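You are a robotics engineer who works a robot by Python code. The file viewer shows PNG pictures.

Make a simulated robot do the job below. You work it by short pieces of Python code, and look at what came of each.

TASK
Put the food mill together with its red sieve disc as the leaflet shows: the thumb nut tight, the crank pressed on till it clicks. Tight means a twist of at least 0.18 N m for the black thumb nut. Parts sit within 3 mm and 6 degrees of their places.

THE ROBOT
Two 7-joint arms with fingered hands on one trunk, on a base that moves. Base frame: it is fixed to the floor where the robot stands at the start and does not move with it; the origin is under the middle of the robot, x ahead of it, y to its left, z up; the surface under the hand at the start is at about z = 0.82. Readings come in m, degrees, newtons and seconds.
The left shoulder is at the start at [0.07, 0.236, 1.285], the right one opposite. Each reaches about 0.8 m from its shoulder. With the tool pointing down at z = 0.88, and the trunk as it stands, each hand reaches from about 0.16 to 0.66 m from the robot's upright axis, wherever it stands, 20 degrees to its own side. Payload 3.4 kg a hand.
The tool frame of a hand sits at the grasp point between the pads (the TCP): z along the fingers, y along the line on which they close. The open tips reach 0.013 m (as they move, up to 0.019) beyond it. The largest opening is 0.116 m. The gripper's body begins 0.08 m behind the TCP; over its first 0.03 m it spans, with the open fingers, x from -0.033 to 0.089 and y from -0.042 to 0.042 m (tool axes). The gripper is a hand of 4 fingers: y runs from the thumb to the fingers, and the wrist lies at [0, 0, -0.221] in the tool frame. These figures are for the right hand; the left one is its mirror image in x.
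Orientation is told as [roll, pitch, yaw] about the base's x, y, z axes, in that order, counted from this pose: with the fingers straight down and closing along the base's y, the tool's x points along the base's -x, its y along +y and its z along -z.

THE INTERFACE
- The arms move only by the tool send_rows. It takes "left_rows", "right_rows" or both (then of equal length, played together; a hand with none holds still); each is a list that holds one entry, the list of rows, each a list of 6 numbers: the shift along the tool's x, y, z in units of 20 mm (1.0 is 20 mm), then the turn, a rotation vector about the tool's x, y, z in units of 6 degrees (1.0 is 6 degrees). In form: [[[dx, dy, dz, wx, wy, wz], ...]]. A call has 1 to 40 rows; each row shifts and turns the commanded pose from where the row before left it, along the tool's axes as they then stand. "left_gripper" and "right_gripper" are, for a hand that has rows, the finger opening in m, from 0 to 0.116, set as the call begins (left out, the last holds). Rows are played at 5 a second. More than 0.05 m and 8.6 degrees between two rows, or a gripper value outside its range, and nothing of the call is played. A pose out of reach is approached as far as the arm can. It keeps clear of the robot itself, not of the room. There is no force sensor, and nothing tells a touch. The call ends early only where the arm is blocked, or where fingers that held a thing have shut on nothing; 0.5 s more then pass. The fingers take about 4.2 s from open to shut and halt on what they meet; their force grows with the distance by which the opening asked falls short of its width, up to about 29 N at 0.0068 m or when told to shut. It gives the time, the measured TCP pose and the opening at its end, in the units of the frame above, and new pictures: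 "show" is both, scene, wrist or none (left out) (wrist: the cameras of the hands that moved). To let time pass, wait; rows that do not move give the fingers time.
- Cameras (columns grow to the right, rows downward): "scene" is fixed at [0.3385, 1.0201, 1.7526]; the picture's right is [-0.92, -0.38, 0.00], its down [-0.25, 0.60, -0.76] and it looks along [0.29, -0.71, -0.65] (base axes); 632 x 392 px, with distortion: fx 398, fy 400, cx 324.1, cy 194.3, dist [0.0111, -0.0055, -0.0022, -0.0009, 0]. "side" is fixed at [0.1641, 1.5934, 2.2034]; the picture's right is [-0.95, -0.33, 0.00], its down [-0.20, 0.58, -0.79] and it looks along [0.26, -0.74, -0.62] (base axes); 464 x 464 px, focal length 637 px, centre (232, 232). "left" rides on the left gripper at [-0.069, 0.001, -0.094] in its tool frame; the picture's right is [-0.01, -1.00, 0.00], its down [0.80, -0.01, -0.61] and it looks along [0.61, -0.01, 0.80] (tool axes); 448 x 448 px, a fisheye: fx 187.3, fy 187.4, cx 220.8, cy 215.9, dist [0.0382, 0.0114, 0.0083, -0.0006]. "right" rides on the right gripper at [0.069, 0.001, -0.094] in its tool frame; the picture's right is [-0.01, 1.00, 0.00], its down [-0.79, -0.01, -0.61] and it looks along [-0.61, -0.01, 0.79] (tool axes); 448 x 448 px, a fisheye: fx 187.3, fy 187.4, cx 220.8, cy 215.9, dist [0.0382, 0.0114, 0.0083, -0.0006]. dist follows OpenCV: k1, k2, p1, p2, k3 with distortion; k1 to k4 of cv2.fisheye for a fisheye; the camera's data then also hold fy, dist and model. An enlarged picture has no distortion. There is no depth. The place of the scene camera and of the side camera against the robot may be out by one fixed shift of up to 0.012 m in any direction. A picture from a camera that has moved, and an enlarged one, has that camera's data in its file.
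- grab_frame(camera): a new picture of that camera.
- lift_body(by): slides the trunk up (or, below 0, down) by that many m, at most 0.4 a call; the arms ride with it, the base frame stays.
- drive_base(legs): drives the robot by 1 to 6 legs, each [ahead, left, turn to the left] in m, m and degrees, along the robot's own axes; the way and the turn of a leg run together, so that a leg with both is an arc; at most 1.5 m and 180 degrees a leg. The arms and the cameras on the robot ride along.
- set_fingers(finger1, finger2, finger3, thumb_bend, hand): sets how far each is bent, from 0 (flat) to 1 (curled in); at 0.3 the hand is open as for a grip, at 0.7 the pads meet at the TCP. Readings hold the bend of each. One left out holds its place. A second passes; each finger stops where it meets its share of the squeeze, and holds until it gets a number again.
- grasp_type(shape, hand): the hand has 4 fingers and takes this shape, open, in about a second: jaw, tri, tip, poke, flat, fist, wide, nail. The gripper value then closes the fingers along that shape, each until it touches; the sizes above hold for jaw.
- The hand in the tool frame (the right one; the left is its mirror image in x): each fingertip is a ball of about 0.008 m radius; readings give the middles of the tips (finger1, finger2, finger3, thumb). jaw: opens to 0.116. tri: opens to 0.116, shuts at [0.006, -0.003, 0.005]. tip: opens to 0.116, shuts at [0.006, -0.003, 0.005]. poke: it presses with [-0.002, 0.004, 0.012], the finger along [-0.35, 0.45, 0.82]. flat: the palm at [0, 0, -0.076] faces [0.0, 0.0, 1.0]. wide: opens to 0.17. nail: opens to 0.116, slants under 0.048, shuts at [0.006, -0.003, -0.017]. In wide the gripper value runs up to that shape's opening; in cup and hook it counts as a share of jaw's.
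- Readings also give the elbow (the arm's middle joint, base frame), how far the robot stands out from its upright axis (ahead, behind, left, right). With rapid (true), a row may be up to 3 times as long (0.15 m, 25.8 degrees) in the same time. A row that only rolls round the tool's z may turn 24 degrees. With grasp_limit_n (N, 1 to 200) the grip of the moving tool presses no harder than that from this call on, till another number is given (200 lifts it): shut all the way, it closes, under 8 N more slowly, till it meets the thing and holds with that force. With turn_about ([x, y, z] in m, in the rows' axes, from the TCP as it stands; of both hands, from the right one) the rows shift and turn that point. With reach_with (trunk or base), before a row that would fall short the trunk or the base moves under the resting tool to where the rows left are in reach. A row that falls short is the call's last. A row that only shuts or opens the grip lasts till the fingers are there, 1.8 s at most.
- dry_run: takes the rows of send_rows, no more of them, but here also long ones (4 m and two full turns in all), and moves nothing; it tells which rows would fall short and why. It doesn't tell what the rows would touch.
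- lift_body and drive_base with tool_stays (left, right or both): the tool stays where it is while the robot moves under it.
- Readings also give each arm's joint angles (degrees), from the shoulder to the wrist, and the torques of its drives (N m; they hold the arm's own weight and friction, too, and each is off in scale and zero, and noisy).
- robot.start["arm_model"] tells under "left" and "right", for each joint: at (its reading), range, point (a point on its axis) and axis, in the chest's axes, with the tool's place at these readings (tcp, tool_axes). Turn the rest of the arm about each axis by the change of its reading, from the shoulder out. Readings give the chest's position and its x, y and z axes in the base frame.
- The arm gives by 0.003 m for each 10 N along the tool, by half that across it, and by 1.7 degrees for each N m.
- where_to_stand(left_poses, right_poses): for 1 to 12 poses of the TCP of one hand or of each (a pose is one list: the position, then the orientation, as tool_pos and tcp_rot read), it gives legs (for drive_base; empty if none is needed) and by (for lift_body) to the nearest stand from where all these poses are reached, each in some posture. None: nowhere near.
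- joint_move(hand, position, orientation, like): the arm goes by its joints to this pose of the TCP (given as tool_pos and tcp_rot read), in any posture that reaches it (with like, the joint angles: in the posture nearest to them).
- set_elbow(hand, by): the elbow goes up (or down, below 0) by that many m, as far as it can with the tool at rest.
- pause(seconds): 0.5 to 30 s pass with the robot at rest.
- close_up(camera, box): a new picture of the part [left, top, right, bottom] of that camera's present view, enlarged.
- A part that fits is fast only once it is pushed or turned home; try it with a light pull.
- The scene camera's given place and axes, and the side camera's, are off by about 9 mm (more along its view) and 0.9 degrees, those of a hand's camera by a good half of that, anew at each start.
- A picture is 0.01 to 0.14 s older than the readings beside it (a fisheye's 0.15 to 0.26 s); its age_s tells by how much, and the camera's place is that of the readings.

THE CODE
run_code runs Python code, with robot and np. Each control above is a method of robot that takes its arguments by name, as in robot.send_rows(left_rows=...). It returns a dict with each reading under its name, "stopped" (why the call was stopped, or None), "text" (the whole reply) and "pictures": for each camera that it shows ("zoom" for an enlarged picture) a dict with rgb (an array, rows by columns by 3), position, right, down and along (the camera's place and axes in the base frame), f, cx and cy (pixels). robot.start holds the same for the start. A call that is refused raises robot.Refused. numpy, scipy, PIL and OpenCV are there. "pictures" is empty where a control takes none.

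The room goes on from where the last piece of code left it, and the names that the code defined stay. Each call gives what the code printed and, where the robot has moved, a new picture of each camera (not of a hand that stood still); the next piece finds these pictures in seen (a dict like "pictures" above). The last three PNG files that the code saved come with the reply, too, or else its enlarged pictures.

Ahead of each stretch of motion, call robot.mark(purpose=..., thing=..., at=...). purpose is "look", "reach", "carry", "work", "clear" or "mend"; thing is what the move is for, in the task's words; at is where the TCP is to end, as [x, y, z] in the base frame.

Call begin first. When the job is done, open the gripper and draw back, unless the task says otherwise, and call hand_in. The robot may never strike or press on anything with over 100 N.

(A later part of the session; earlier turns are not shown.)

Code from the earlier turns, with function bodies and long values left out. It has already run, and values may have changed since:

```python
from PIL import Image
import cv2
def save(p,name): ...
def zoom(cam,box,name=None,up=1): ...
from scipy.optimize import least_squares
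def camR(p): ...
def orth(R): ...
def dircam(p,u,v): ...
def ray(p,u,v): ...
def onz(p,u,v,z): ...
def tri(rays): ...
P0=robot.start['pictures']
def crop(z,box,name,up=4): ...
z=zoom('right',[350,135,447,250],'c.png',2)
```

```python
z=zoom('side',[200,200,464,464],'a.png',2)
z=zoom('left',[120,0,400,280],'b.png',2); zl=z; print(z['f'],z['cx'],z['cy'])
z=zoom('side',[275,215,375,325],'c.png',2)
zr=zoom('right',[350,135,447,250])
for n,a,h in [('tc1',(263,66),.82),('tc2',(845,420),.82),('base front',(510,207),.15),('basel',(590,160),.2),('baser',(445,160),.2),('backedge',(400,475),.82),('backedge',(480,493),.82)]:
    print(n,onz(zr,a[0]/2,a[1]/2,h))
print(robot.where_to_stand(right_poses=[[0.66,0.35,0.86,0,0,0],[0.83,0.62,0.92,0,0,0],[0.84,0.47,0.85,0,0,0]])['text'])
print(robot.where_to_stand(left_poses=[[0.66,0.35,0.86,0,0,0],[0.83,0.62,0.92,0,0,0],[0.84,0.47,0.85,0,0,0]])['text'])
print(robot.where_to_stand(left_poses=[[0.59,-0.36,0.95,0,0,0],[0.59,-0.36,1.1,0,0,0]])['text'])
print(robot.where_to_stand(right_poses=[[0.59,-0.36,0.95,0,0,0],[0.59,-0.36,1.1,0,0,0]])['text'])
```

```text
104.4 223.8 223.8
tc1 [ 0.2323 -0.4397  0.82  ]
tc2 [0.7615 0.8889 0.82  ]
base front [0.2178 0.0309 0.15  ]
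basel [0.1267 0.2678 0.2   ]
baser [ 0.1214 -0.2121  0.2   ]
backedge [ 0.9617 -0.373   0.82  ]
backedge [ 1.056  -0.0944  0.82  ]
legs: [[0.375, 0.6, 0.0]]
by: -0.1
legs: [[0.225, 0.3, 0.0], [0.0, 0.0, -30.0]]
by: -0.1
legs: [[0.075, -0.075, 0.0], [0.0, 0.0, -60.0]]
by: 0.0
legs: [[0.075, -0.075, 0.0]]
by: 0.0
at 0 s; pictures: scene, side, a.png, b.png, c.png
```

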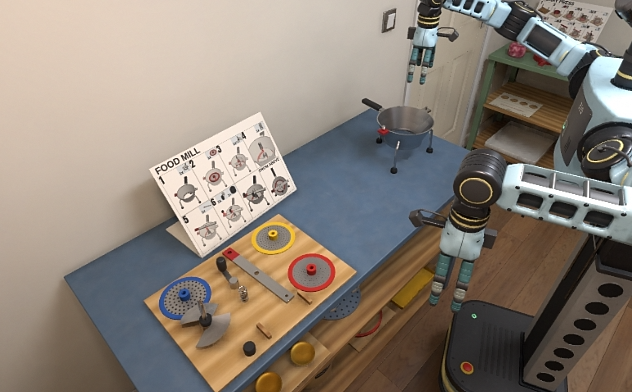

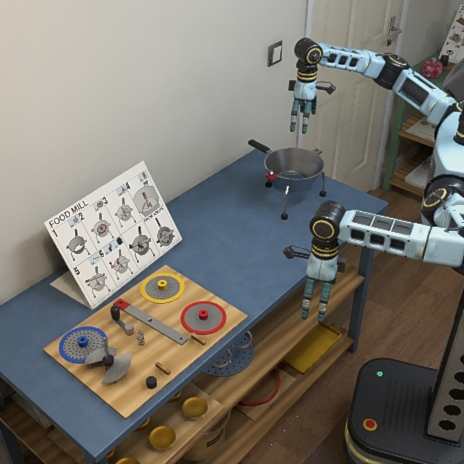

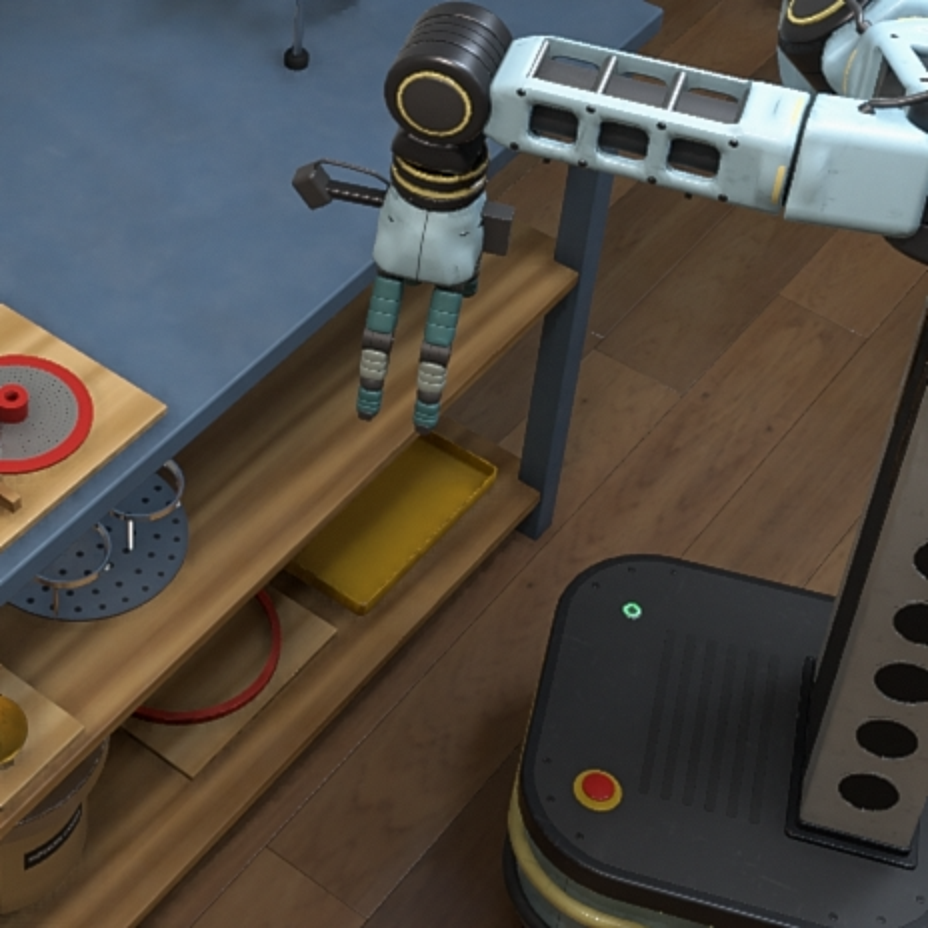

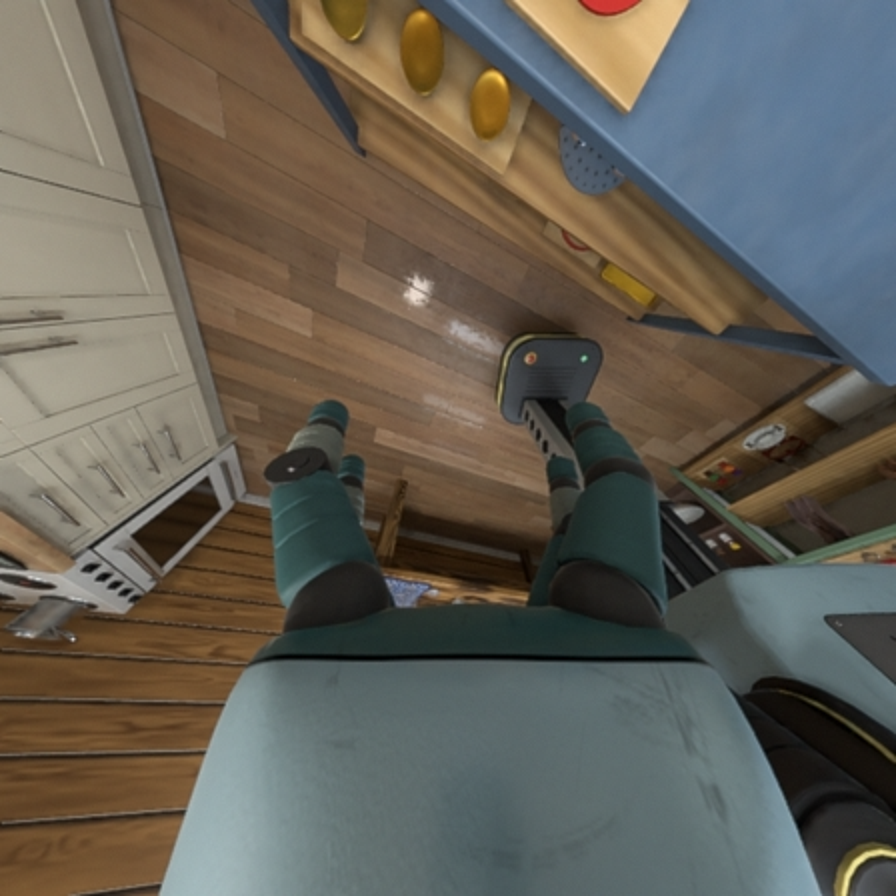

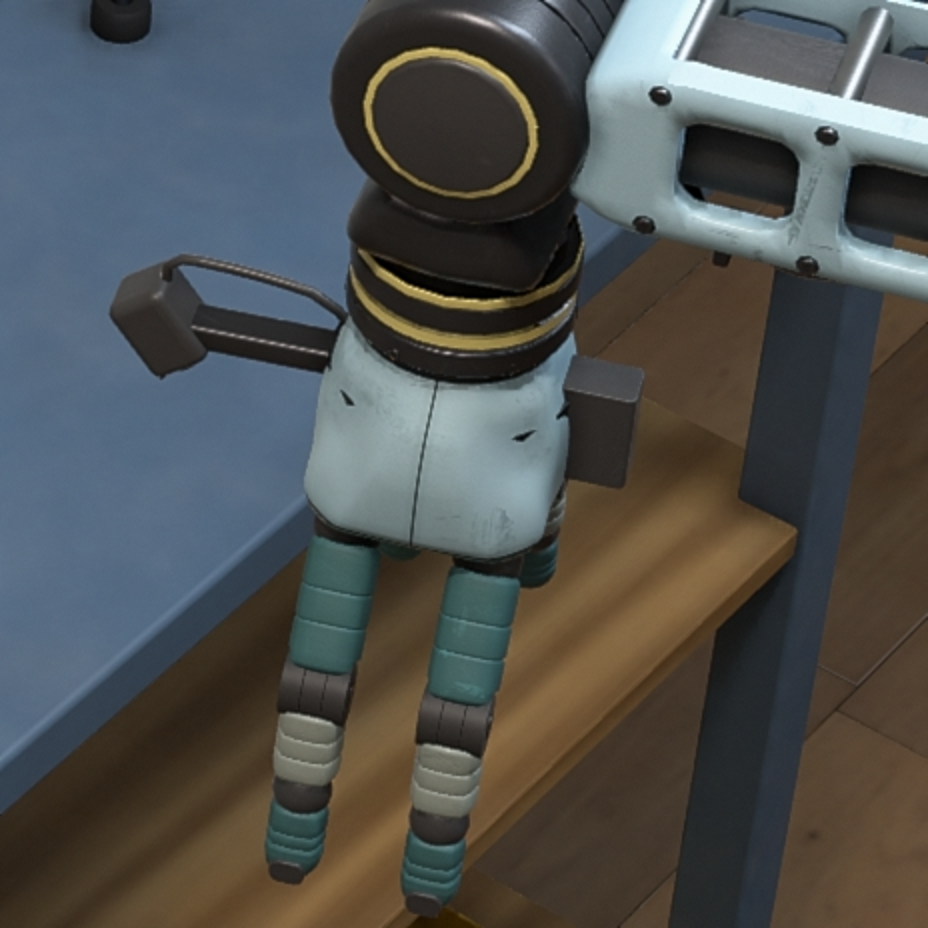

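```python
PICS={}
STATE={'r':robot.start,'k':0}
def shot(cam,box,key,name=None,up=2):
    z=zoom(cam,box,name,up); z['cam']=cam; z['k']=STATE['k']; PICS[key]=z; return z
shot('side',[243,132,335,224],'sd_bowl'); shot('scene',[350,92,455,178],'sc_bowl'); shot('right',[90,85,230,225],'r0_bowl')
shot('scene',[205,240,310,310],'sc_bar'); shot('side',[150,290,230,370],'sd_disc'); shot('side',[75,310,155,390],'sd_pad'); shot('scene',[155,280,260,356],'sc_pad','c.png')
z=shot('right',[355,140,412,225],'r0_board','a.png'); print(z['f'],z['cx'],z['cy'])
z=shot('scene',[262,238,367,308],'sc_disc','b.png')
```

```text
627.1 -529.6 395.8
at 0 s; pictures: c.png, a.png, b.png
```

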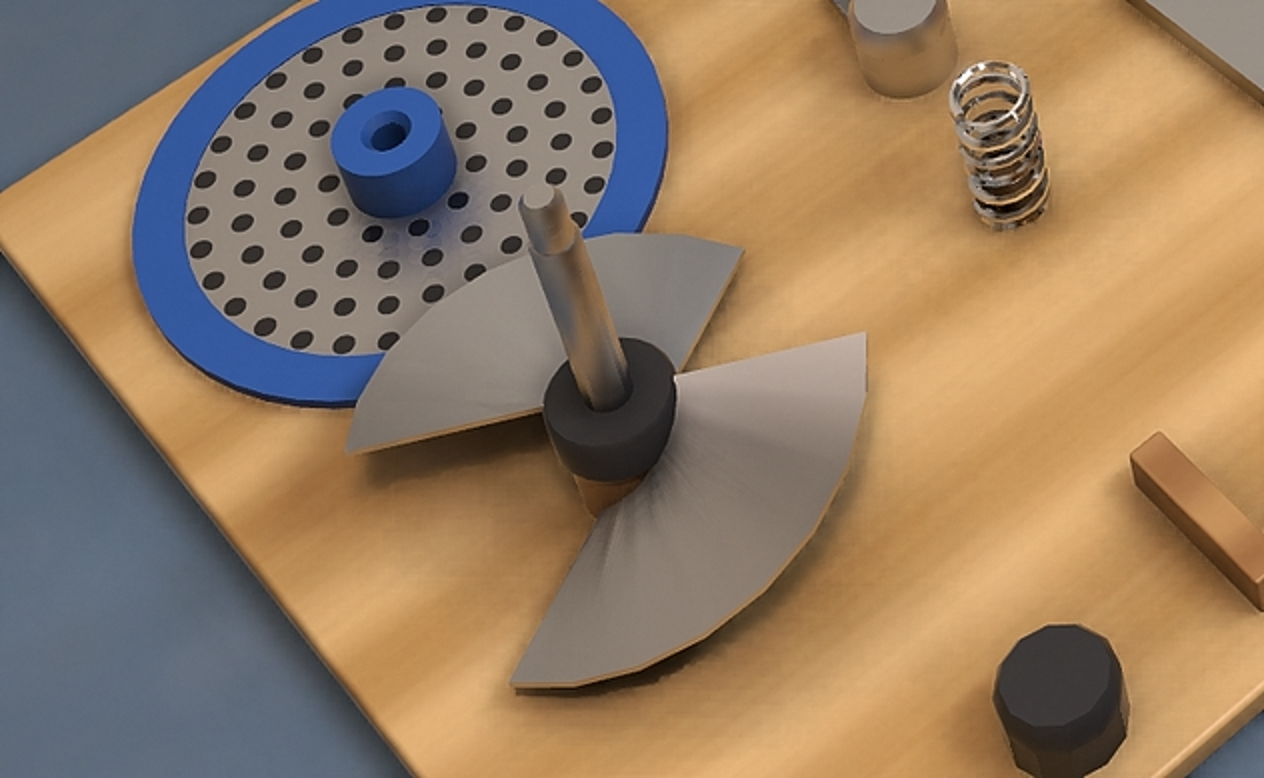

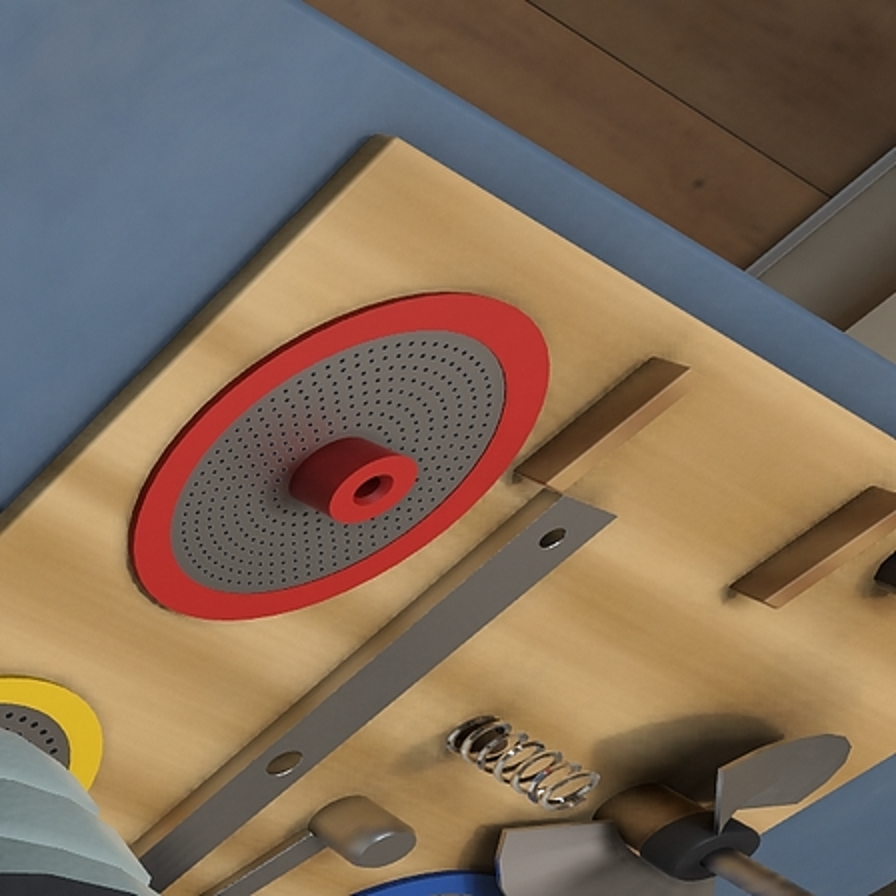

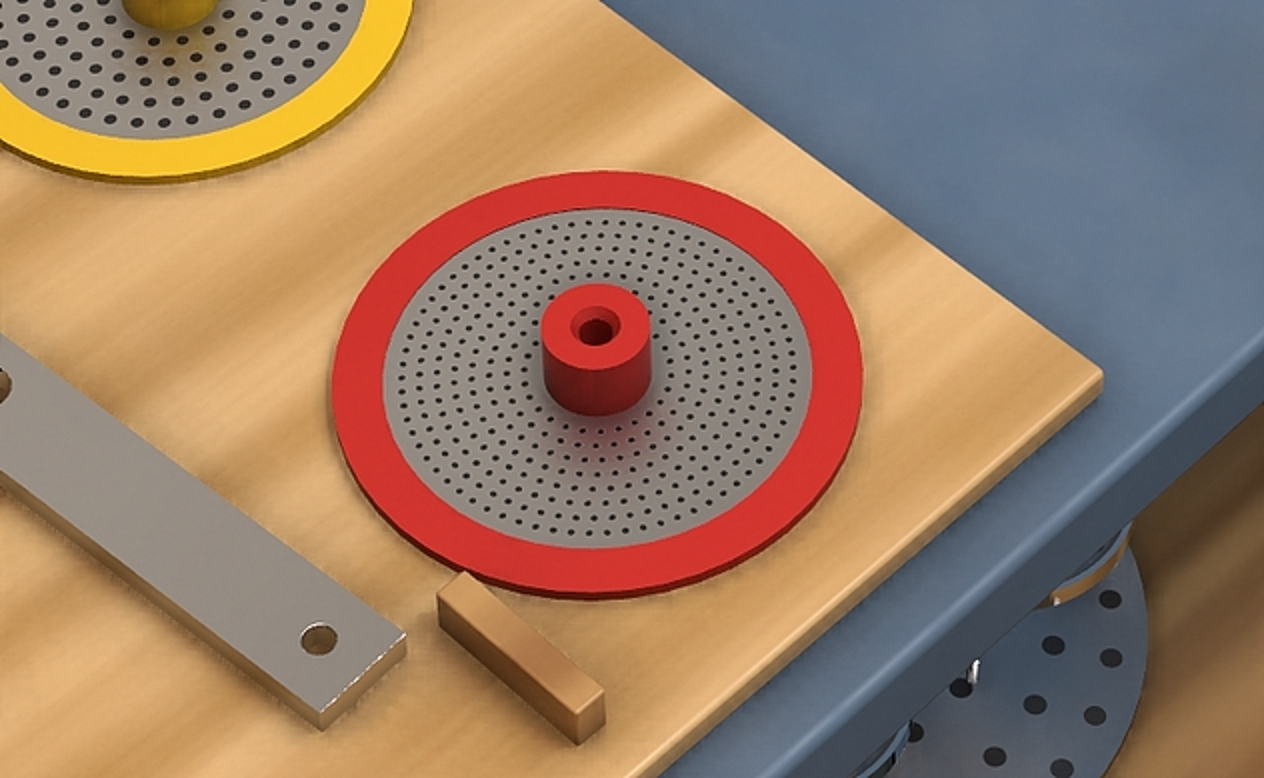

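```python
lib=r'''
import numpy as np, cv2
from PIL import Image, ImageDraw
from scipy.spatial.transform import Rotation as Rot
from scipy.ndimage import map_coordinates, gaussian_filter
D2R=np.pi/180
def rv(w):
    return cv2.Rodrigues(np.asarray(w,float).reshape(3))[0]
class Track(dict):
    used=None
    def __getitem__(s,k):
        if s.used is not None: s.used.add(k)
        return dict.__getitem__(s,k)
def par(name,val,sig=None,force=False):
    if name in X and not force: return
    v=np.atleast_1d(np.array(val,float)); X[name]=v.copy()
    PRI[name]=(v.copy(),np.broadcast_to(np.array(1.0 if sig is None else sig,float),v.shape).copy())
def campose(p):
    if 'R' not in p: p['R']=orth(camR(p))
    R=p['R']; o=np.array(p['position']); c=p['cam']
    if c in('left','right'):
        n='n_%s_%d'%(c,p['k']); par(n,np.zeros(6),[.0004]*3+[.08*D2R]*3); e=X[n]
        t=TCP[(c,p['k'])][0]; E=rv(e[3:]); R=E@R; o=t+e[:3]+E@(o-t)
        b=STAND.get(p['k'],0)
        if b:
            n='b_%d'%b; par(n,np.zeros(3),BSIG); e=X[n]; E=rv([0,0,e[2]]); c0=STANDPOS[b]
            R=E@R; o=c0+E@(o-c0)+np.array([e[0],e[1],0])
    d=X['cam_'+c]
    return o+R@d[:3],R@rv(d[3:])
def proj(p,P):
    o,R=campose(p); q=(np.atleast_2d(P)-o)@R
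    if p.get('model')=='fisheye':
        r=np.hypot(q[:,0],q[:,1]); th=np.arctan2(r,q[:,2]); k=p['dist']; td=th*(1+k[0]*th**2+k[1]*th**4+k[2]*th**6+k[3]*th**8)
        return np.stack([p['cx']+p['f']*td*q[:,0]/r,p['cy']+p['fy']*td*q[:,1]/r],1)
    return np.stack([p['cx']+p['f']*q[:,0]/q[:,2],p['cy']+p.get('fy',p['f'])*q[:,1]/q[:,2]],1)
def rays(p,uv):
    o,R=campose(p); uv=np.atleast_2d(uv)
    if p.get('model'): d=np.array([dircam(p,*a) for a in uv])
    else: d=np.stack([(uv[:,0]-p['cx'])/p['f'],(uv[:,1]-p['cy'])/p['f'],np.ones(len(uv))],1)
    d=d@R.T; return o,d/np.linalg.norm(d,axis=1,keepdims=True)
def un(uv,up=2): return (np.array(uv,float)+.5)/up-.5
def atz(key,uv,z,up=2):
    o,d=rays(PICS[key],un(uv,up)); return (o+d*((z-o[2])/d[:,2])[:,None]).squeeze()
def F(f): return (lambda: X[f]) if isinstance(f,str) else f
def obs(key,name,uv,f=None,sig=0.8,up=2):
    p=PICS[key]; u=un(uv,up); g=F(f or FEAT.get(name,name))
    RES[(key,name)]=lambda: (proj(p,g())[0]-u)/sig
def circ_res(p,c,r,uv,n=None):
    n=np.array([0,0,1.]) if n is None else n
    def g(uv):
        o,d=rays(p,uv); Q=o+d*(((c-o)@n)/(d@n))[:,None]; return np.linalg.norm(Q-c,axis=1)-r
    N=len(uv); a=g(np.concatenate([uv,uv+[.2,0],uv+[0,.2]])); g0=a[:N]
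    return g0/np.hypot((a[N:2*N]-g0)/.2,(a[2*N:]-g0)/.2)
def solve(iters=6,verbose=True,only=None,thr=2.0):
    global COV,IDX
    deps={}
    for k,f in RES.items():
        f(); X.used=set(); f(); deps[k]=sorted(X.used); X.used=None
    names=[n for n in X if only is None or n in only]; IDX={};i=0
    for n in names: IDX[n]=slice(i,i+len(X[n])); i+=len(X[n])
    for it in range(iters):
        H=np.zeros((i,i));g=np.zeros(i)
        for n in names:
            m,s=PRI[n]; a=np.arange(i)[IDX[n]]; H[a,a]+=1/s**2; g[a]+=(X[n]-m)/s**2
        for k,f in RES.items():
            dn=[n for n in deps[k] if n in IDX]
            if not dn: continue
            r=f(); cols=[];J=[]
            for n in dn:
                v=X[n]
                for j in range(len(v)):
                    v[j]+=1e-6; J.append((f()-r)/1e-6); v[j]-=1e-6; cols.append(IDX[n].start+j)
            J=np.array(J).T; w=1/np.maximum(1,np.abs(r)/2.5) if it>1 else np.ones(len(r))
            H[np.ix_(cols,cols)]+=J.T@(J*w[:,None]); g[cols]+=J.T@(r*w)
        dx=-np.linalg.solve(H,g)
        for n in names: X[n]=X[n]+dx[IDX[n]]
        if it>2 and np.abs(dx).max()<5e-6: break
    COV=np.linalg.inv(H)
    if verbose:
        rr={k:f() for k,f in RES.items()}; al=np.concatenate(list(rr.values())); print('chi2 %.1f n %d'%((al**2).sum(),len(al)),'big:',[(k,round(float(np.sqrt((r**2).mean())),1)) for k,r in rr.items() if np.sqrt((r**2).mean())>thr])
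def sd(n): return np.sqrt(np.diag(COV))[IDX[n]]
def show(*ns):
    for n in ns: print(n,X[n],'+-',sd(n) if n in IDX else '')
def draw(key,name,polys=(),pts=(),up=2):
    p=PICS[key]; im=Image.fromarray(p['rgb']); im=im.resize((im.width*up,im.height*up),Image.BICUBIC); d=ImageDraw.Draw(im)
    for P in polys:
        uv=(proj(p,P)+.5)*up-.5
        if len(uv)==1:
            u,v=uv[0]; d.line([u-5,v,u+5,v],fill=(0,255,0)); d.line([u,v-5,u,v+5],fill=(0,255,0))
        else:
            for u,v in uv: d.ellipse([u-.7,v-.7,u+.7,v+.7],fill=(0,255,0))
    for q in pts:
        for u,v in (np.array(q)+.5)*up-.5: d.ellipse([u-1,v-1,u+1,v+1],fill=(255,0,255))
    im.save(name)
def circle(c,r,a0=0,a1=360,n=72):
    a=np.linspace(a0,a1,n,endpoint=(a1-a0)%360!=0)*D2R; return np.array(c)+r*np.stack([np.cos(a),np.sin(a),0*a],1)
def seg(a,b,n=30): return np.linspace(a,b,n)
def edges(p,uv,nrm,w=4,minmag=4):
    if 'g' not in p: p['g']=gaussian_filter(p['rgb'].astype(float),(0.8,0.8,0))
    s=np.arange(-w-1,w+1.01,.25); out=[]; H,W=p['rgb'].shape[:2]
    for a,n in zip(uv,nrm):
        q=a+s[:,None]*n; t=np.array([-n[1],n[0]])
        if q.min()<1 or q[:,0].max()>W-2 or q[:,1].max()>H-2: continue
        v=sum(np.stack([map_coordinates(p['g'][:,:,c],[q[:,1]+e*t[1],q[:,0]+e*t[0]],order=1) for c in range(3)],1) for e in(-1,0,1))/3
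        m=np.linalg.norm(v[4:]-v[:-4],axis=1); ss=s[2:-2]; j=np.argmax(m)
        if j<2 or j>len(m)-3 or m[j]<minmag: continue
        den=m[j-2]-2*m[j]+m[j+2]; off=.25*(m[j-2]-m[j+2])/den if den<0 else 0
        out.append(a+(ss[j]+off)*n)
    return np.array(out).reshape(-1,2)
def find_circle(p,c,r,a0=0,a1=360,n=48,w=4,tol=.8,minmag=4):
    uv=proj(p,circle(c,r,a0,a1,n)); t=proj(p,circle(c,r,a0+.1,a1+.1,n))-uv; nr=np.stack([t[:,1],-t[:,0]],1); nr/=np.linalg.norm(nr,axis=1,keepdims=True)
    e=edges(p,uv,nr,w,minmag)
    if len(e)<6: return e
    from scipy.optimize import least_squares
    f=lambda x: circ_res(p,c+np.array([x[0],x[1],0])*1e-3,r+x[2]*1e-3,e)
    s=least_squares(f,np.zeros(3),loss='cauchy',f_scale=1.5); s=least_squares(f,s.x,loss='cauchy',f_scale=.4)
    return e[np.abs(f(s.x))<tol]
def cobs(key,name,a0=0,a1=360,n=48,w=4,sig=1.0,tol=.8,minmag=4):
    p=PICS[key]; g=CIRC[name]; e=find_circle(p,*g(),a0,a1,n,w,tol,minmag)
    if len(e)>=6: RES[(key,name)]=lambda: circ_res(p,*g(),e)/sig
    EDG[(key,name)]=e; return len(e)
def drawfit(key,name,extra=()):
    draw(key,name,[circle(*CIRC[n]()) for (k,n) in EDG if k==key and n in CIRC]+list(extra),[e for (k,n),e in EDG.items() if k==key and len(e)])
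def rpyR(rpy):
    return Rot.from_euler('xyz',rpy,degrees=True).as_matrix()@np.diag([-1.,1,-1])
def note(r):
    STATE['k']+=1; STATE['r']=r; k=STATE['k']; LOG[k]=r; STAND[k]=STATE.get('b',0)
    for h in('left','right'): TCP[(h,k)]=(np.array(r[h+'_tool_pos']),rpyR(r[h+'_tcp_rot']))
    return r
'''
exec(lib)
X=Track();PRI={};RES={};FEAT={};CIRC={};EDG={};TCP={};LOG={0:robot.start};STAND={};STANDPOS={};BSIG=[.003,.003,.3*D2R]
for h in('left','right'): TCP[(h,0)]=(np.array(robot.start[h+'_tool_pos']),rpyR(robot.start[h+'_tcp_rot']))
for c in('scene','side'): par('cam_'+c,np.zeros(6),[.009,.009,.012]+[.6*D2R]*3)
for c in('left','right'): par('cam_'+c,np.zeros(6),[.003,.003,.004]+[.35*D2R]*3)
O={'sd_bowl':dict(stud=(283,392),pin=(745,161),rl1=(223,440),rl2=(284,470),rl3=(341,439),gl1=(797,195),gl2=(755,221)),
'sc_bowl':dict(stud=(459,306),pin=(851,130),rl1=(404,347),rl2=(456,375),rl3=(507,349),gl1=(893,161),gl2=(858,181)),
'r0_bowl':dict(stud=(778,715),pin=(143,422),rl1=(799,737),rl2=(828,679),rl3=(767,655),gl1=(126,352),gl2=(216,392)),
'sc_bar':dict(bh1=(319,138),bh2=(621,365),bh3=(955,616),bc3=(957,694),bc4=(1041,614),crank=(363,444),hub=(1232,303),spring=(464,547)),
'sd_disc':dict(bh3=(362,563),bc3=(370,627),bc4=(446,556),hub=(618,263)),
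'sd_pad':dict(bh2=(868,118),crank=(625,191),spring=(752,268),shaft=(343,326),bluehub=(86,343),t1=(486,448),t2=(649,498),t3=(309,853),t4=(117,631),nut=(884,812)),
'sc_pad':dict(spring=(990,97),shaft=(538,196),bluehub=(386,131),t1=(743,247),t2=(865,332),t3=(510,684),t4=(346,451),nut=(1057,677)),
'r0_board':dict(hub=(372,488),bh3=(552,538),bh2=(285,763),bc4=(565,496),bc3=(615,517),crank=(387,849),spring=(570,792))}
for k,d in O.items():
    for n,uv in d.items():
        par(n,onz(PICS[k],*un(uv),.98 if 'bowl' in k else .85),.1); obs(k,n,uv)
solve(8); show(*[n for n in X])
```

```text
chi2 30.8 n 116 big: []
cam_scene [-0.0068 -0.0042  0.0025 -0.0016 -0.0069  0.0065] +- [0.0049 0.0051 0.0063 0.0039 0.0037 0.0054]
cam_side [ 0.0056 -0.0011 -0.0031  0.0018  0.0028  0.0012] +- [0.0066 0.0068 0.0099 0.0035 0.0034 0.0053]
cam_left [0. 0. 0. 0. 0. 0.] +- [0.003  0.003  0.004  0.0061 0.0061 0.0061]
cam_right [ 0.0002 -0.0005  0.0007  0.0032 -0.004  -0.0031] +- [0.003  0.0029 0.0037 0.0054 0.0045 0.0044]
stud [ 0.6389 -0.2384  0.9992] +- [0.004  0.0036 0.0044]
pin [ 0.5245 -0.457   0.9917] +- [0.0041 0.0048 0.0052]
rl1 [ 0.6584 -0.2312  0.9803] +- [0.004  0.0036 0.0045]
rl2 [ 0.6319 -0.2176  0.9809] +- [0.004  0.0036 0.0044]
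rl3 [ 0.6188 -0.2431  0.9814] +- [0.004  0.0036 0.0045]
gl1 [ 0.5048 -0.4621  0.9781] +- [0.0041 0.0049 0.0053]
gl2 [ 0.5157 -0.4334  0.9812] +- [0.0041 0.0045 0.0051]
bh1 [0.9198 0.3945 0.8555] +- [0.0466 0.0507 0.0728]
bh2 [0.8138 0.4216 0.8414] +- [0.0049 0.0048 0.0052]
bh3 [0.6986 0.4588 0.8418] +- [0.0047 0.0049 0.0051]
bc3 [0.6888 0.4777 0.8412] +- [0.0047 0.0049 0.0051]
bc4 [0.6797 0.45   0.8416] +- [0.0046 0.0049 0.0051]
crank [0.8521 0.479  0.859 ] +- [0.005  0.005  0.0053]
hub [0.6705 0.3541 0.8552] +- [0.0044 0.0046 0.0048]
spring [0.8021 0.5079 0.8782] +- [0.0049 0.005  0.0052]
shaft [0.8458 0.6151 0.9527] +- [0.0051 0.0053 0.0054]
bluehub [0.9557 0.5647 0.8558] +- [0.0057 0.0056 0.0062]
t1 [0.8561 0.5517 0.8405] +- [0.0054 0.0055 0.006 ]
t2 [0.7966 0.577  0.8717] +- [0.0051 0.0053 0.0057]
t3 [0.8369 0.6771 0.8434] +- [0.0054 0.0056 0.0058]
t4 [0.8963 0.652  0.8699] +- [0.0055 0.0056 0.0059]
nut [0.7132 0.6302 0.8527] +- [0.005  0.0054 0.0055]
n_right_0 [-0.      0.     -0.     -0.0003  0.0002  0.    ] +- [0.0004 0.0004 0.0004 0.0014 0.0014 0.0014]
at 0 s; pictures: none, as the robot has not moved
```

```python
def s_(n): return X[n][0]
def xyz(n,z): return np.array([X[n][0],X[n][1],z])
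def uvec(a): return np.array([np.cos(a),np.sin(a),0])
d=X['stud']-X['pin']; 
par('bowl',[*( (X['stud']+X['pin'])[:2]/2),np.arctan2(d[1],d[0])],.1); par('L',.122,.01)
par('z_stud',.999,.1); par('z_pin',.992,.1); par('z_rim',.981,.1); par('r_rimo',.106,.1); par('r_rimi',.103,.1); par('z_seat',.905,.1); par('r_seat',.058,.1)
FEAT['stud']=lambda: xyz('bowl',s_('z_stud'))+s_('L')*uvec(X['bowl'][2])
FEAT['pin']=lambda: xyz('bowl',s_('z_pin'))-s_('L')*uvec(X['bowl'][2])
d=X['bh2']-X['bh3']; par('bar',[*X['bh2'][:2],np.arctan2(d[1],d[0])],.1); par('z_bar',.8415,.1)
for i,s in((1,1),(2,0),(3,-1)):
    FEAT['bh%d'%i]=lambda s=s: xyz('bar',s_('z_bar'))+s*s_('L')*uvec(X['bar'][2])
    par('r_bh%d'%i,[.0065,.0068,.0043][i-1],.01); CIRC['c_bh%d'%i]=lambda i=i:(FEAT['bh%d'%i](),s_('r_bh%d'%i))
par('red',X['hub'][:2],.1); par('blue',X['bluehub'][:2],.1); par('z_hub',.8553,.1); par('z_disc',.8365,.1); par('r_disc',.065,.1); par('r_ring',.053,.1); par('r_hub',.013,.1); par('r_ch',.006,.1)
FEAT['hub']=lambda: xyz('red',s_('z_hub')); FEAT['bluehub']=lambda: xyz('blue',s_('z_hub'))
for c in('red','blue','yellow'):
    CIRC[c+'_o']=lambda c=c:(xyz(c,s_('z_disc')),s_('r_disc')); CIRC[c+'_i']=lambda c=c:(xyz(c,s_('z_disc')),s_('r_ring'))
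    CIRC[c+'_h']=lambda c=c:(xyz(c,s_('z_hub')),s_('r_hub')); CIRC[c+'_c']=lambda c=c:(xyz(c,s_('z_hub')),s_('r_ch'))
CIRC['rimo']=lambda:(xyz('bowl',s_('z_rim')),s_('r_rimo')); CIRC['rimi']=lambda:(xyz('bowl',s_('z_rim')),s_('r_rimi')); CIRC['seat']=lambda:(xyz('bowl',s_('z_seat')),s_('r_seat'))
for k,d in O.items():
    for n,uv in d.items(): obs(k,n,uv)
solve(6); show('bowl','L','bar','z_bar','z_hub','z_stud','z_pin')
B=[circle(*CIRC[n]()) for n in('rimo','rimi','seat')]
draw('r0_bowl','a.png',B); draw('sd_bowl','b.png',B); draw('sc_disc','c.png',[circle(*CIRC[n]()) for n in('red_o','red_i','red_h','red_c','c_bh3')])
```

```text
chi2 35.8 n 116 big: []
bowl [ 0.5811 -0.3456  1.0769] +- [0.0038 0.0038 0.0047]
L [0.1212] +- [0.0007]
bar [ 0.815   0.4198 -0.3135] +- [0.0043 0.0047 0.0051]
z_bar [0.8432] +- [0.0049]
z_hub [0.8568] +- [0.0047]
z_stud [1.0021] +- [0.0042]
z_pin [0.9976] +- [0.0045]
at 0 s; pictures: a.png, b.png, c.png
```

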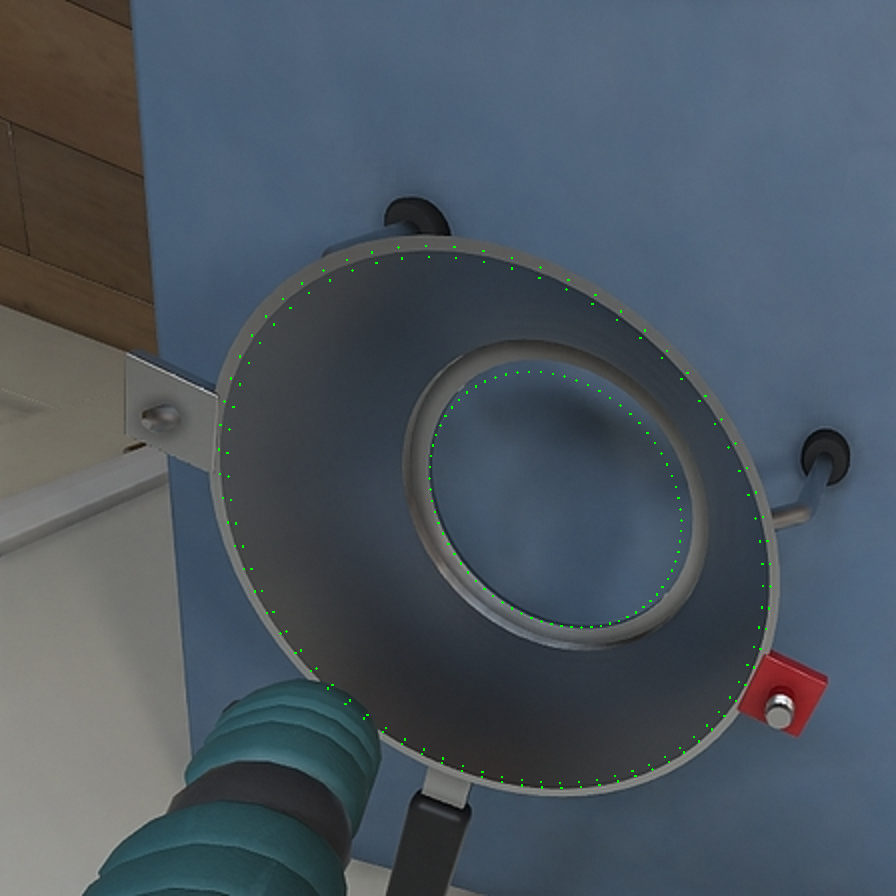

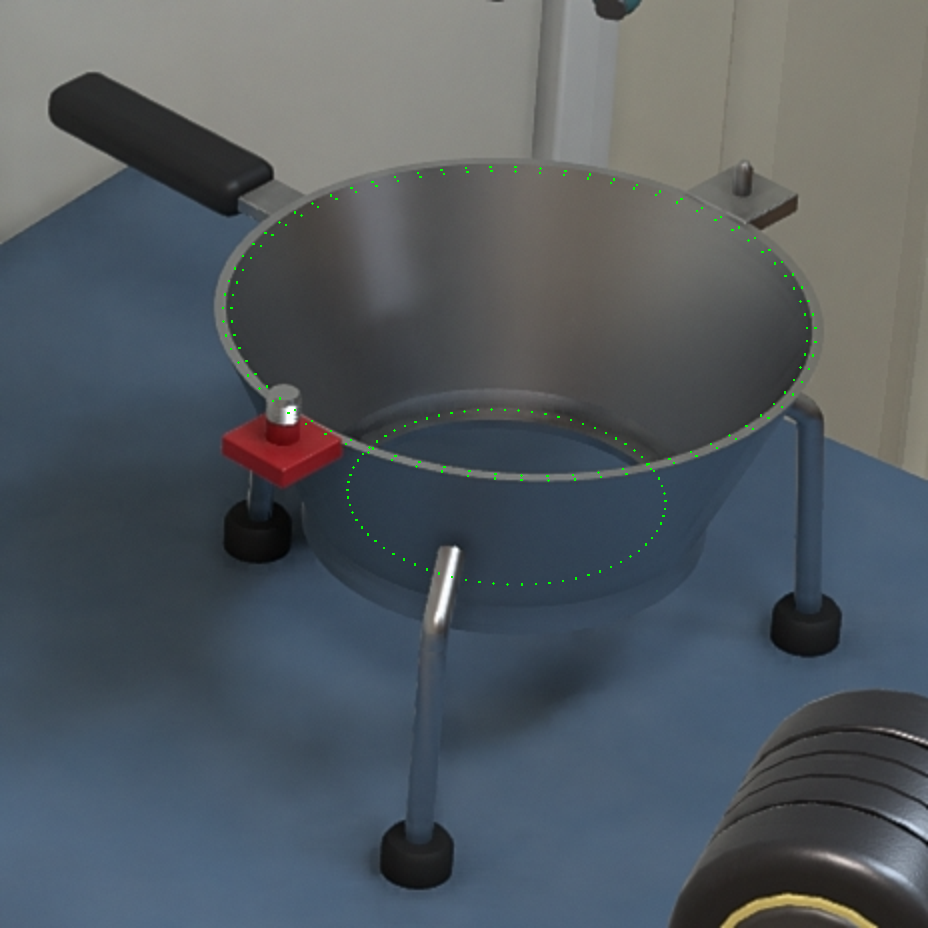

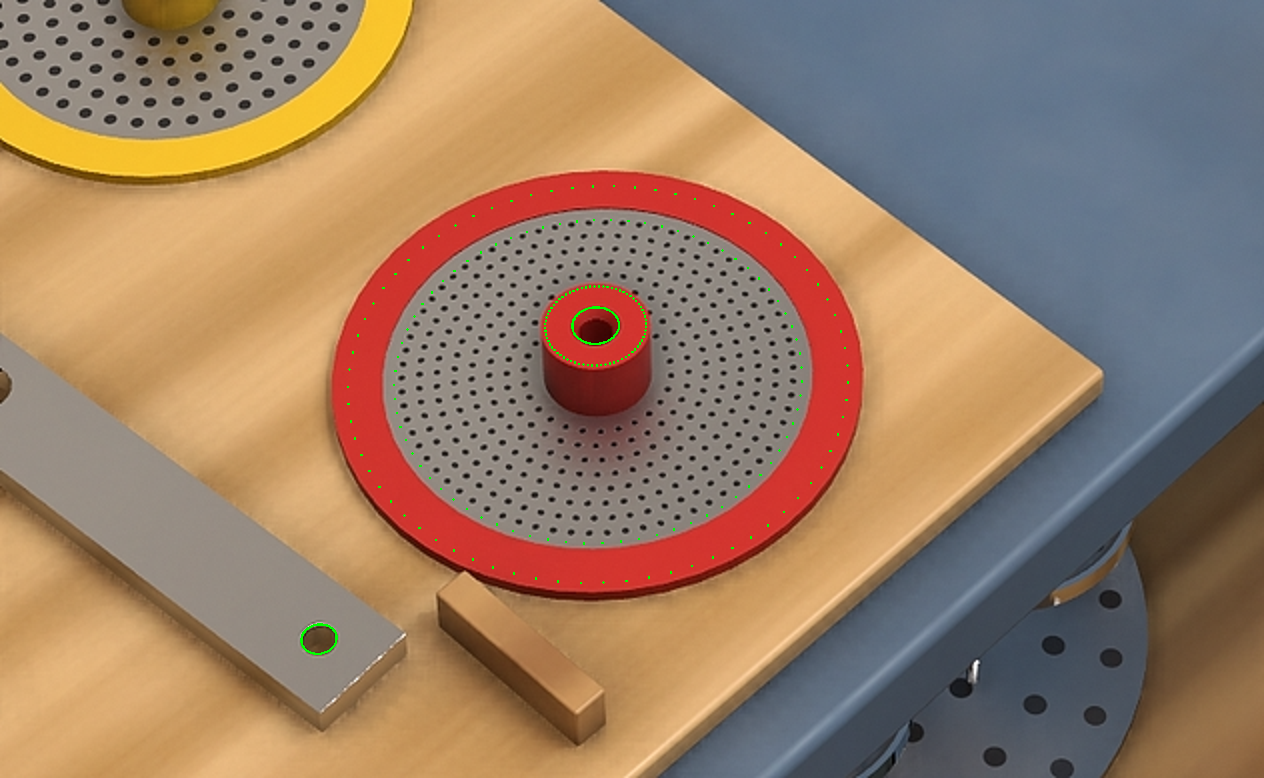

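```python
def cman(key,name,pts,sig=.7,up=2):
    p=PICS[key]; e=un(pts,up); g=CIRC[name]; RES[(key,name)]=lambda: circ_res(p,*g(),e)/sig; EDG[(key,name)]=e
cman('r0_bowl','rimo',[(440,236),(779,570),(560,797),(212,440)])
cman('r0_bowl','rimi',[(440,251),(769,570),(560,787),(221,440)])
cman('sd_bowl','rimo',[(215,307),(500,158),(823,329),(545,481)])
cman('sd_bowl','rimi',[(226,307),(500,164),(812,329),(545,474)])
cman('r0_bowl','seat',[(430,470),(585,627),(470,567),(693,525)])
X['r_disc'][0]=.069;X['r_ring'][0]=.056;X['r_hub'][0]=.014;X['r_ch'][0]=.0064
solve(5,False)
def facing(key,c):
    o,_=campose(PICS[key]); return np.degrees(np.arctan2(o[1]-c[1],o[0]-c[0]))
def fitdisc(k,c='red'):
    a=facing(k,X[c]); return [cobs(k,c+'_o',a+80,a+280,30,w=3),cobs(k,c+'_i',w=3),cobs(k,c+'_h',a-70,a+70,12,w=2,minmag=3),cobs(k,c+'_c',n=16,w=1.5,minmag=3)]
for k in('sc_disc','sd_disc','r0_board'): print(fitdisc(k))
for k in('sc_pad','sd_pad'): print(fitdisc(k,'blue'))
for k in('r0_bowl','sd_bowl','sc_bowl'): print(cobs(k,'rimo',w=1.6),cobs(k,'rimi',w=1.6))
for i in(1,2,3): print(cobs('sc_bar','c_bh%d'%i,n=16,w=2))
solve(6); show('cam_scene','cam_side','cam_right','bowl','L','bar','z_bar','red','z_hub','z_disc','r_disc','r_ring','r_hub','r_ch','z_stud','z_pin','z_rim','r_rimo','r_rimi','z_seat','r_seat','r_bh1','r_bh2','r_bh3','rl1','rl2','gl2','crank','spring','shaft','nut','t1','t2','t3','t4')
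drawfit('sc_bowl','a.png'); drawfit('r0_board','b.png')
```

```text
[0, 9, 9, 16]
[0, 20, 10, 14]
[0, 15, 12, 15]
[0, 12, 12, 15]
[2, 8, 10, 16]
42 46
41 44
38 35
16
16
16
chi2 140.0 n 607 big: [(('r0_board', 'red_i'), 2.0)]
cam_scene [-0.0058 -0.003   0.0031  0.0012 -0.0068  0.0075] +- [0.0044 0.0038 0.006  0.0013 0.0027 0.0025]
cam_side [ 0.0063 -0.0015 -0.0039  0.0027  0.0029  0.0015] +- [0.0059 0.0042 0.0096 0.0013 0.0027 0.0024]
cam_right [ 0.0003 -0.0003  0.0008  0.0034 -0.0057 -0.0034] +- [0.0029 0.0028 0.0036 0.0028 0.0029 0.0031]
bowl [ 0.5805 -0.3456  1.0764] +- [0.0036 0.0034 0.0044]
L [0.1211] +- [0.0007]
bar [ 0.814   0.4191 -0.3124] +- [0.0038 0.004  0.0036]
z_bar [0.8418] +- [0.0044]
red [0.6707 0.3517] +- [0.0034 0.0036]
z_hub [0.8559] +- [0.0043]
z_disc [0.834] +- [0.0044]
r_disc [0.065] +- [0.1]
r_ring [0.0532] +- [0.0003]
r_hub [0.0142] +- [0.0001]
r_ch [0.0064] +- [0.0001]
z_stud [1.002] +- [0.0039]
z_pin [0.9981] +- [0.0039]
z_rim [0.9833] +- [0.0039]
r_rimo [0.109] +- [0.0006]
r_rimi [0.1049] +- [0.0005]
z_seat [0.8952] +- [0.0044]
r_seat [0.0617] +- [0.0006]
r_bh1 [0.0067] +- [0.0002]
r_bh2 [0.007] +- [0.0001]
r_bh3 [0.0043] +- [0.0001]
rl1 [ 0.6574 -0.2317  0.9832] +- [0.0035 0.0033 0.0039]
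rl2 [ 0.6309 -0.2181  0.9837] +- [0.0035 0.0032 0.0039]
gl2 [ 0.5146 -0.431   0.9859] +- [0.0037 0.0038 0.004 ]
crank [0.8524 0.4763 0.8593] +- [0.0039 0.0042 0.0044]
spring [0.8024 0.5052 0.8784] +- [0.0038 0.0042 0.0043]
shaft [0.8464 0.6125 0.9527] +- [0.0042 0.0047 0.0044]
nut [0.7136 0.6277 0.8526] +- [0.0039 0.0046 0.0048]
t1 [0.8569 0.5486 0.84  ] +- [0.0042 0.0046 0.005 ]
t2 [0.7972 0.5742 0.8715] +- [0.004  0.0046 0.0048]
t3 [0.8377 0.6742 0.8428] +- [0.0042 0.0049 0.0047]
t4 [0.8973 0.649  0.8693] +- [0.0044 0.0049 0.0047]
at 0 s; pictures: a.png, b.png
```

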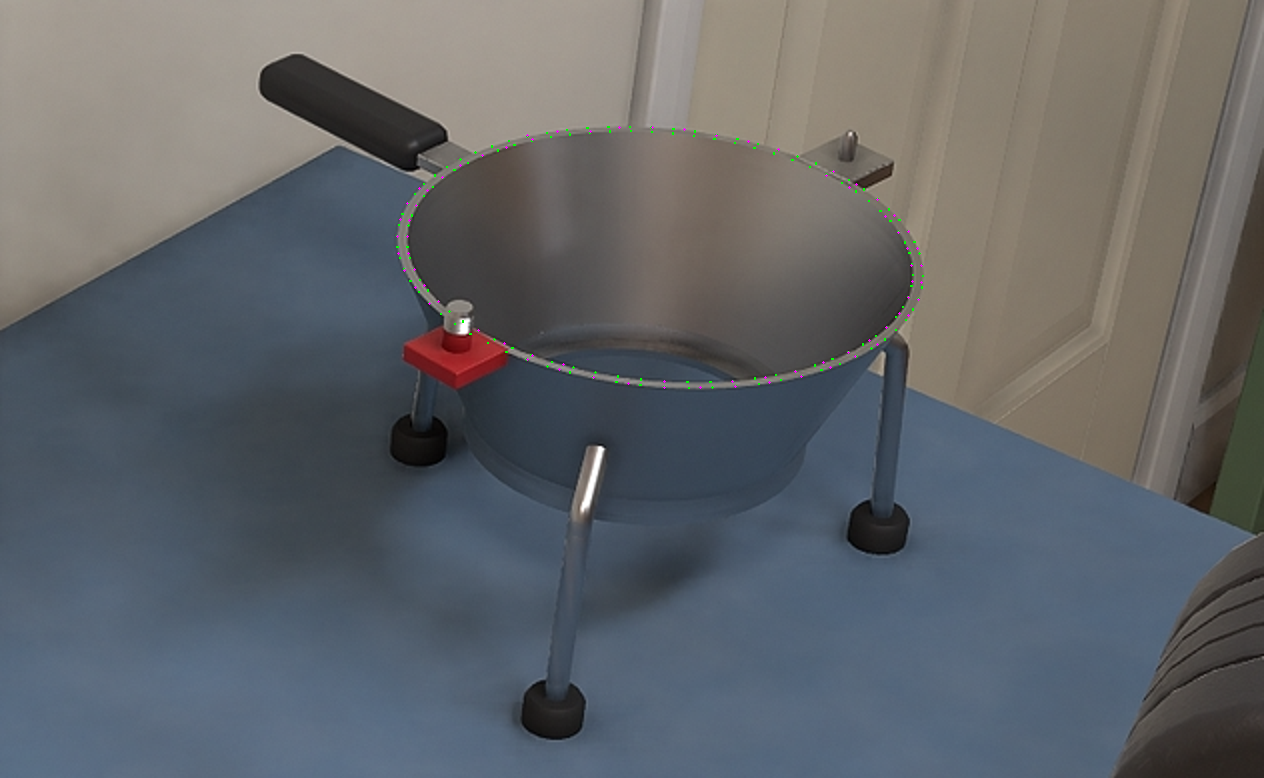

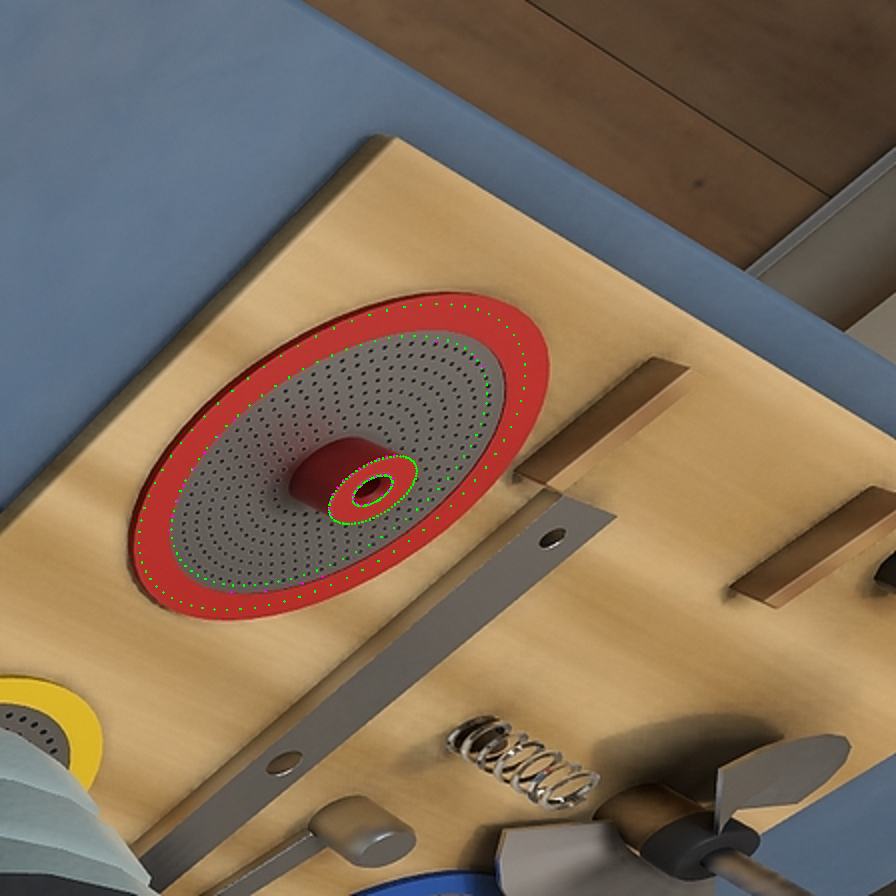

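```python
for k in list(RES):
    if k[1][-2:] in('_o','_i'): del RES[k]
par('r_disc',.069,.1,True); par('r_ring',.056,.1,True); par('z_disc',.8359,.1,True)
for k in('sc_disc','sd_disc','r0_board'): print(fitdisc(k))
for k in('sc_pad','sd_pad'): print(fitdisc(k,'blue'))
solve(6); show('z_hub','z_disc','r_disc','r_ring','z_bar')
def zon(key,uv,xy,up=2):
    o,d=rays(PICS[key],un(uv,up)); d=d[0]; t=((np.array(xy[:2])-o[:2])@d[:2])/(d[:2]@d[:2]); q=o+t*d; return q[2],np.linalg.norm(q[:2]-xy[:2])
def circ_on_axis(key,pts,xy,z0,r0,up=2):
    e=un(pts,up); s=least_squares(lambda x: circ_res(PICS[key],np.array([xy[0],xy[1],x[0]]),x[1],e),[z0,r0],x_scale=.001); return s.x,s.fun.round(1)
print('bar bottom',zon('sc_bar',(958,710),X['bc3']),X['bc3'],X['bc4'],np.linalg.norm(X['bc3']-X['bc4']))
print('bar bottom',zon('sd_disc',(371,648),X['bc3']))
print('disc bottom',circ_on_axis('sc_disc',[(590,600),(332,385),(862,385)],X['red'],.833,.069))
print('crank hub bottom',circ_on_axis('sc_bar',[(372,550),(429,500),(321,515)],X['crank'],.833,.014),X['crank'])
print('knob top',atz('sc_bar',(219,211),.88),atz('sc_bar',(219,211),.885), 'arm',atz('sc_bar',[(232,358),(309,457),(286,331),(345,410)],.842))
print('pad hub top',circ_on_axis('sc_pad',[(545,400),(672,385),(600,447),(625,338)],X['shaft'],.88,.015),X['shaft'])
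print('pad hub bottom',circ_on_axis('sc_pad',[(551,440),(610,481)],X['shaft'],.86,.015))
print('shaft base',circ_on_axis('sc_pad',[(586,397),(607,411),(633,388)],X['shaft'],.88,.005))
print('shaft shoulder',circ_on_axis('sc_pad',[(530,245),(555,255),(581,232)],X['shaft'],.94,.005))
print('nut',circ_on_axis('sc_pad',[(993,695),(1125,680),(1055,750)],X['nut'],.85,.015),X['nut'])
print('spring top',circ_on_axis('sc_bar',[(420,552),(508,541),(466,510),(460,588)],X['spring'],.88,.01),X['spring'])
print('spring bot',circ_on_axis('sc_bar',[(445,665),(529,655),(485,693)],X['spring'],.83,.01))
print('stud r',circ_on_axis('sd_bowl',[(266,435),(299,436),(282,446)],FEAT['stud'](),.985,.005))
print('pin r',circ_on_axis('sd_bowl',[(734,191),(752,192),(743,196)],FEAT['pin'](),.985,.005))
print('feet',atz('sd_bowl',[(416,866),(806,636),(257,542)],.822),atz('sc_bowl',[(553,719),(878,537),(418,449)],.822))
print('handle',atz('sd_bowl',[(70,85),(250,180)],.99),atz('sd_bowl',[(70,85),(250,180)],1.0))
z=shot('side',[85,285,165,365],'sd_crank','a.png'); z=shot('scene',[212,252,256,305],'sc_crank','b.png'); z=shot('right',[385,185,425,240],'r0_crank','c.png')
```

```text
[30, 48, 12, 16]
[29, 48, 12, 16]
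[28, 48, 12, 16]
[19, 24, 11, 16]
[17, 13, 11, 16]
chi2 68.0 n 856 big: []
z_hub [0.8558] +- [0.0043]
z_disc [0.8369] +- [0.0043]
r_disc [0.0692] +- [0.0004]
r_ring [0.0558] +- [0.0003]
z_bar [0.8417] +- [0.0043]
bar bottom (np.float64(0.8336440758733762), np.float64(0.00023113327245610898)) [0.6904 0.4746 0.8411] [0.6813 0.4469 0.8416] 0.0291598280039185
bar bottom (np.float64(0.834071445904427), np.float64(0.0001062552341608052))
disc bottom (array([0.834 , 0.0691]), array([ 0. ,  0.2, -0.3]))
crank hub bottom (array([0.8352, 0.0136]), array([ 0.6, -1.4,  0.8])) [0.8536 0.4764 0.8595]
knob top [0.9165 0.4392 0.88  ] [0.9132 0.4425 0.885 ] arm [[0.9099 0.4549 0.842 ]
 [0.8739 0.4744 0.842 ]
 [0.9019 0.442  0.842 ]
 [0.8735 0.4582 0.842 ]]
pad hub top (array([0.8724, 0.0152]), array([-0.2,  0.3, -0.2,  0. ])) [0.8473 0.6129 0.9534]
pad hub bottom (array([0.8594, 0.0164]), array([-0.,  0.]))
shaft base (array([0.8723, 0.0055]), array([-0.5, -0.5,  0.9]))
shaft shoulder (array([0.9372, 0.0057]), array([-1.1, -0.7,  1.7]))
nut (array([0.8484, 0.0155]), array([ 0.2, -0.4,  0.2])) [0.7145 0.6278 0.8532]
spring top (array([0.8783, 0.0108]), array([-0.8, -0.7,  1. ,  0.8])) [0.8037 0.5051 0.8785]
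spring bot (array([0.8351, 0.0103]), array([ 0.6, -1. ,  0.5]))
stud r (array([0.9842, 0.0058]), array([-0.5,  0.5, -0. ]))
pin r (array([0.9856, 0.0034]), array([-0.5,  0.4,  0.3]))
feet [[ 0.5787 -0.2252  0.822 ]
 [ 0.4774 -0.4137  0.822 ]
 [ 0.6917 -0.4072  0.822 ]] [[ 0.5783 -0.226   0.822 ]
 [ 0.4771 -0.4144  0.822 ]
 [ 0.6918 -0.4079  0.822 ]]
handle [[ 0.7804 -0.438   0.99  ]
 [ 0.6966 -0.3933  0.99  ]] [[ 0.7753 -0.4213  1.    ]
 [ 0.6922 -0.377   1.    ]]
at 0 s; pictures: a.png, b.png, c.png
```

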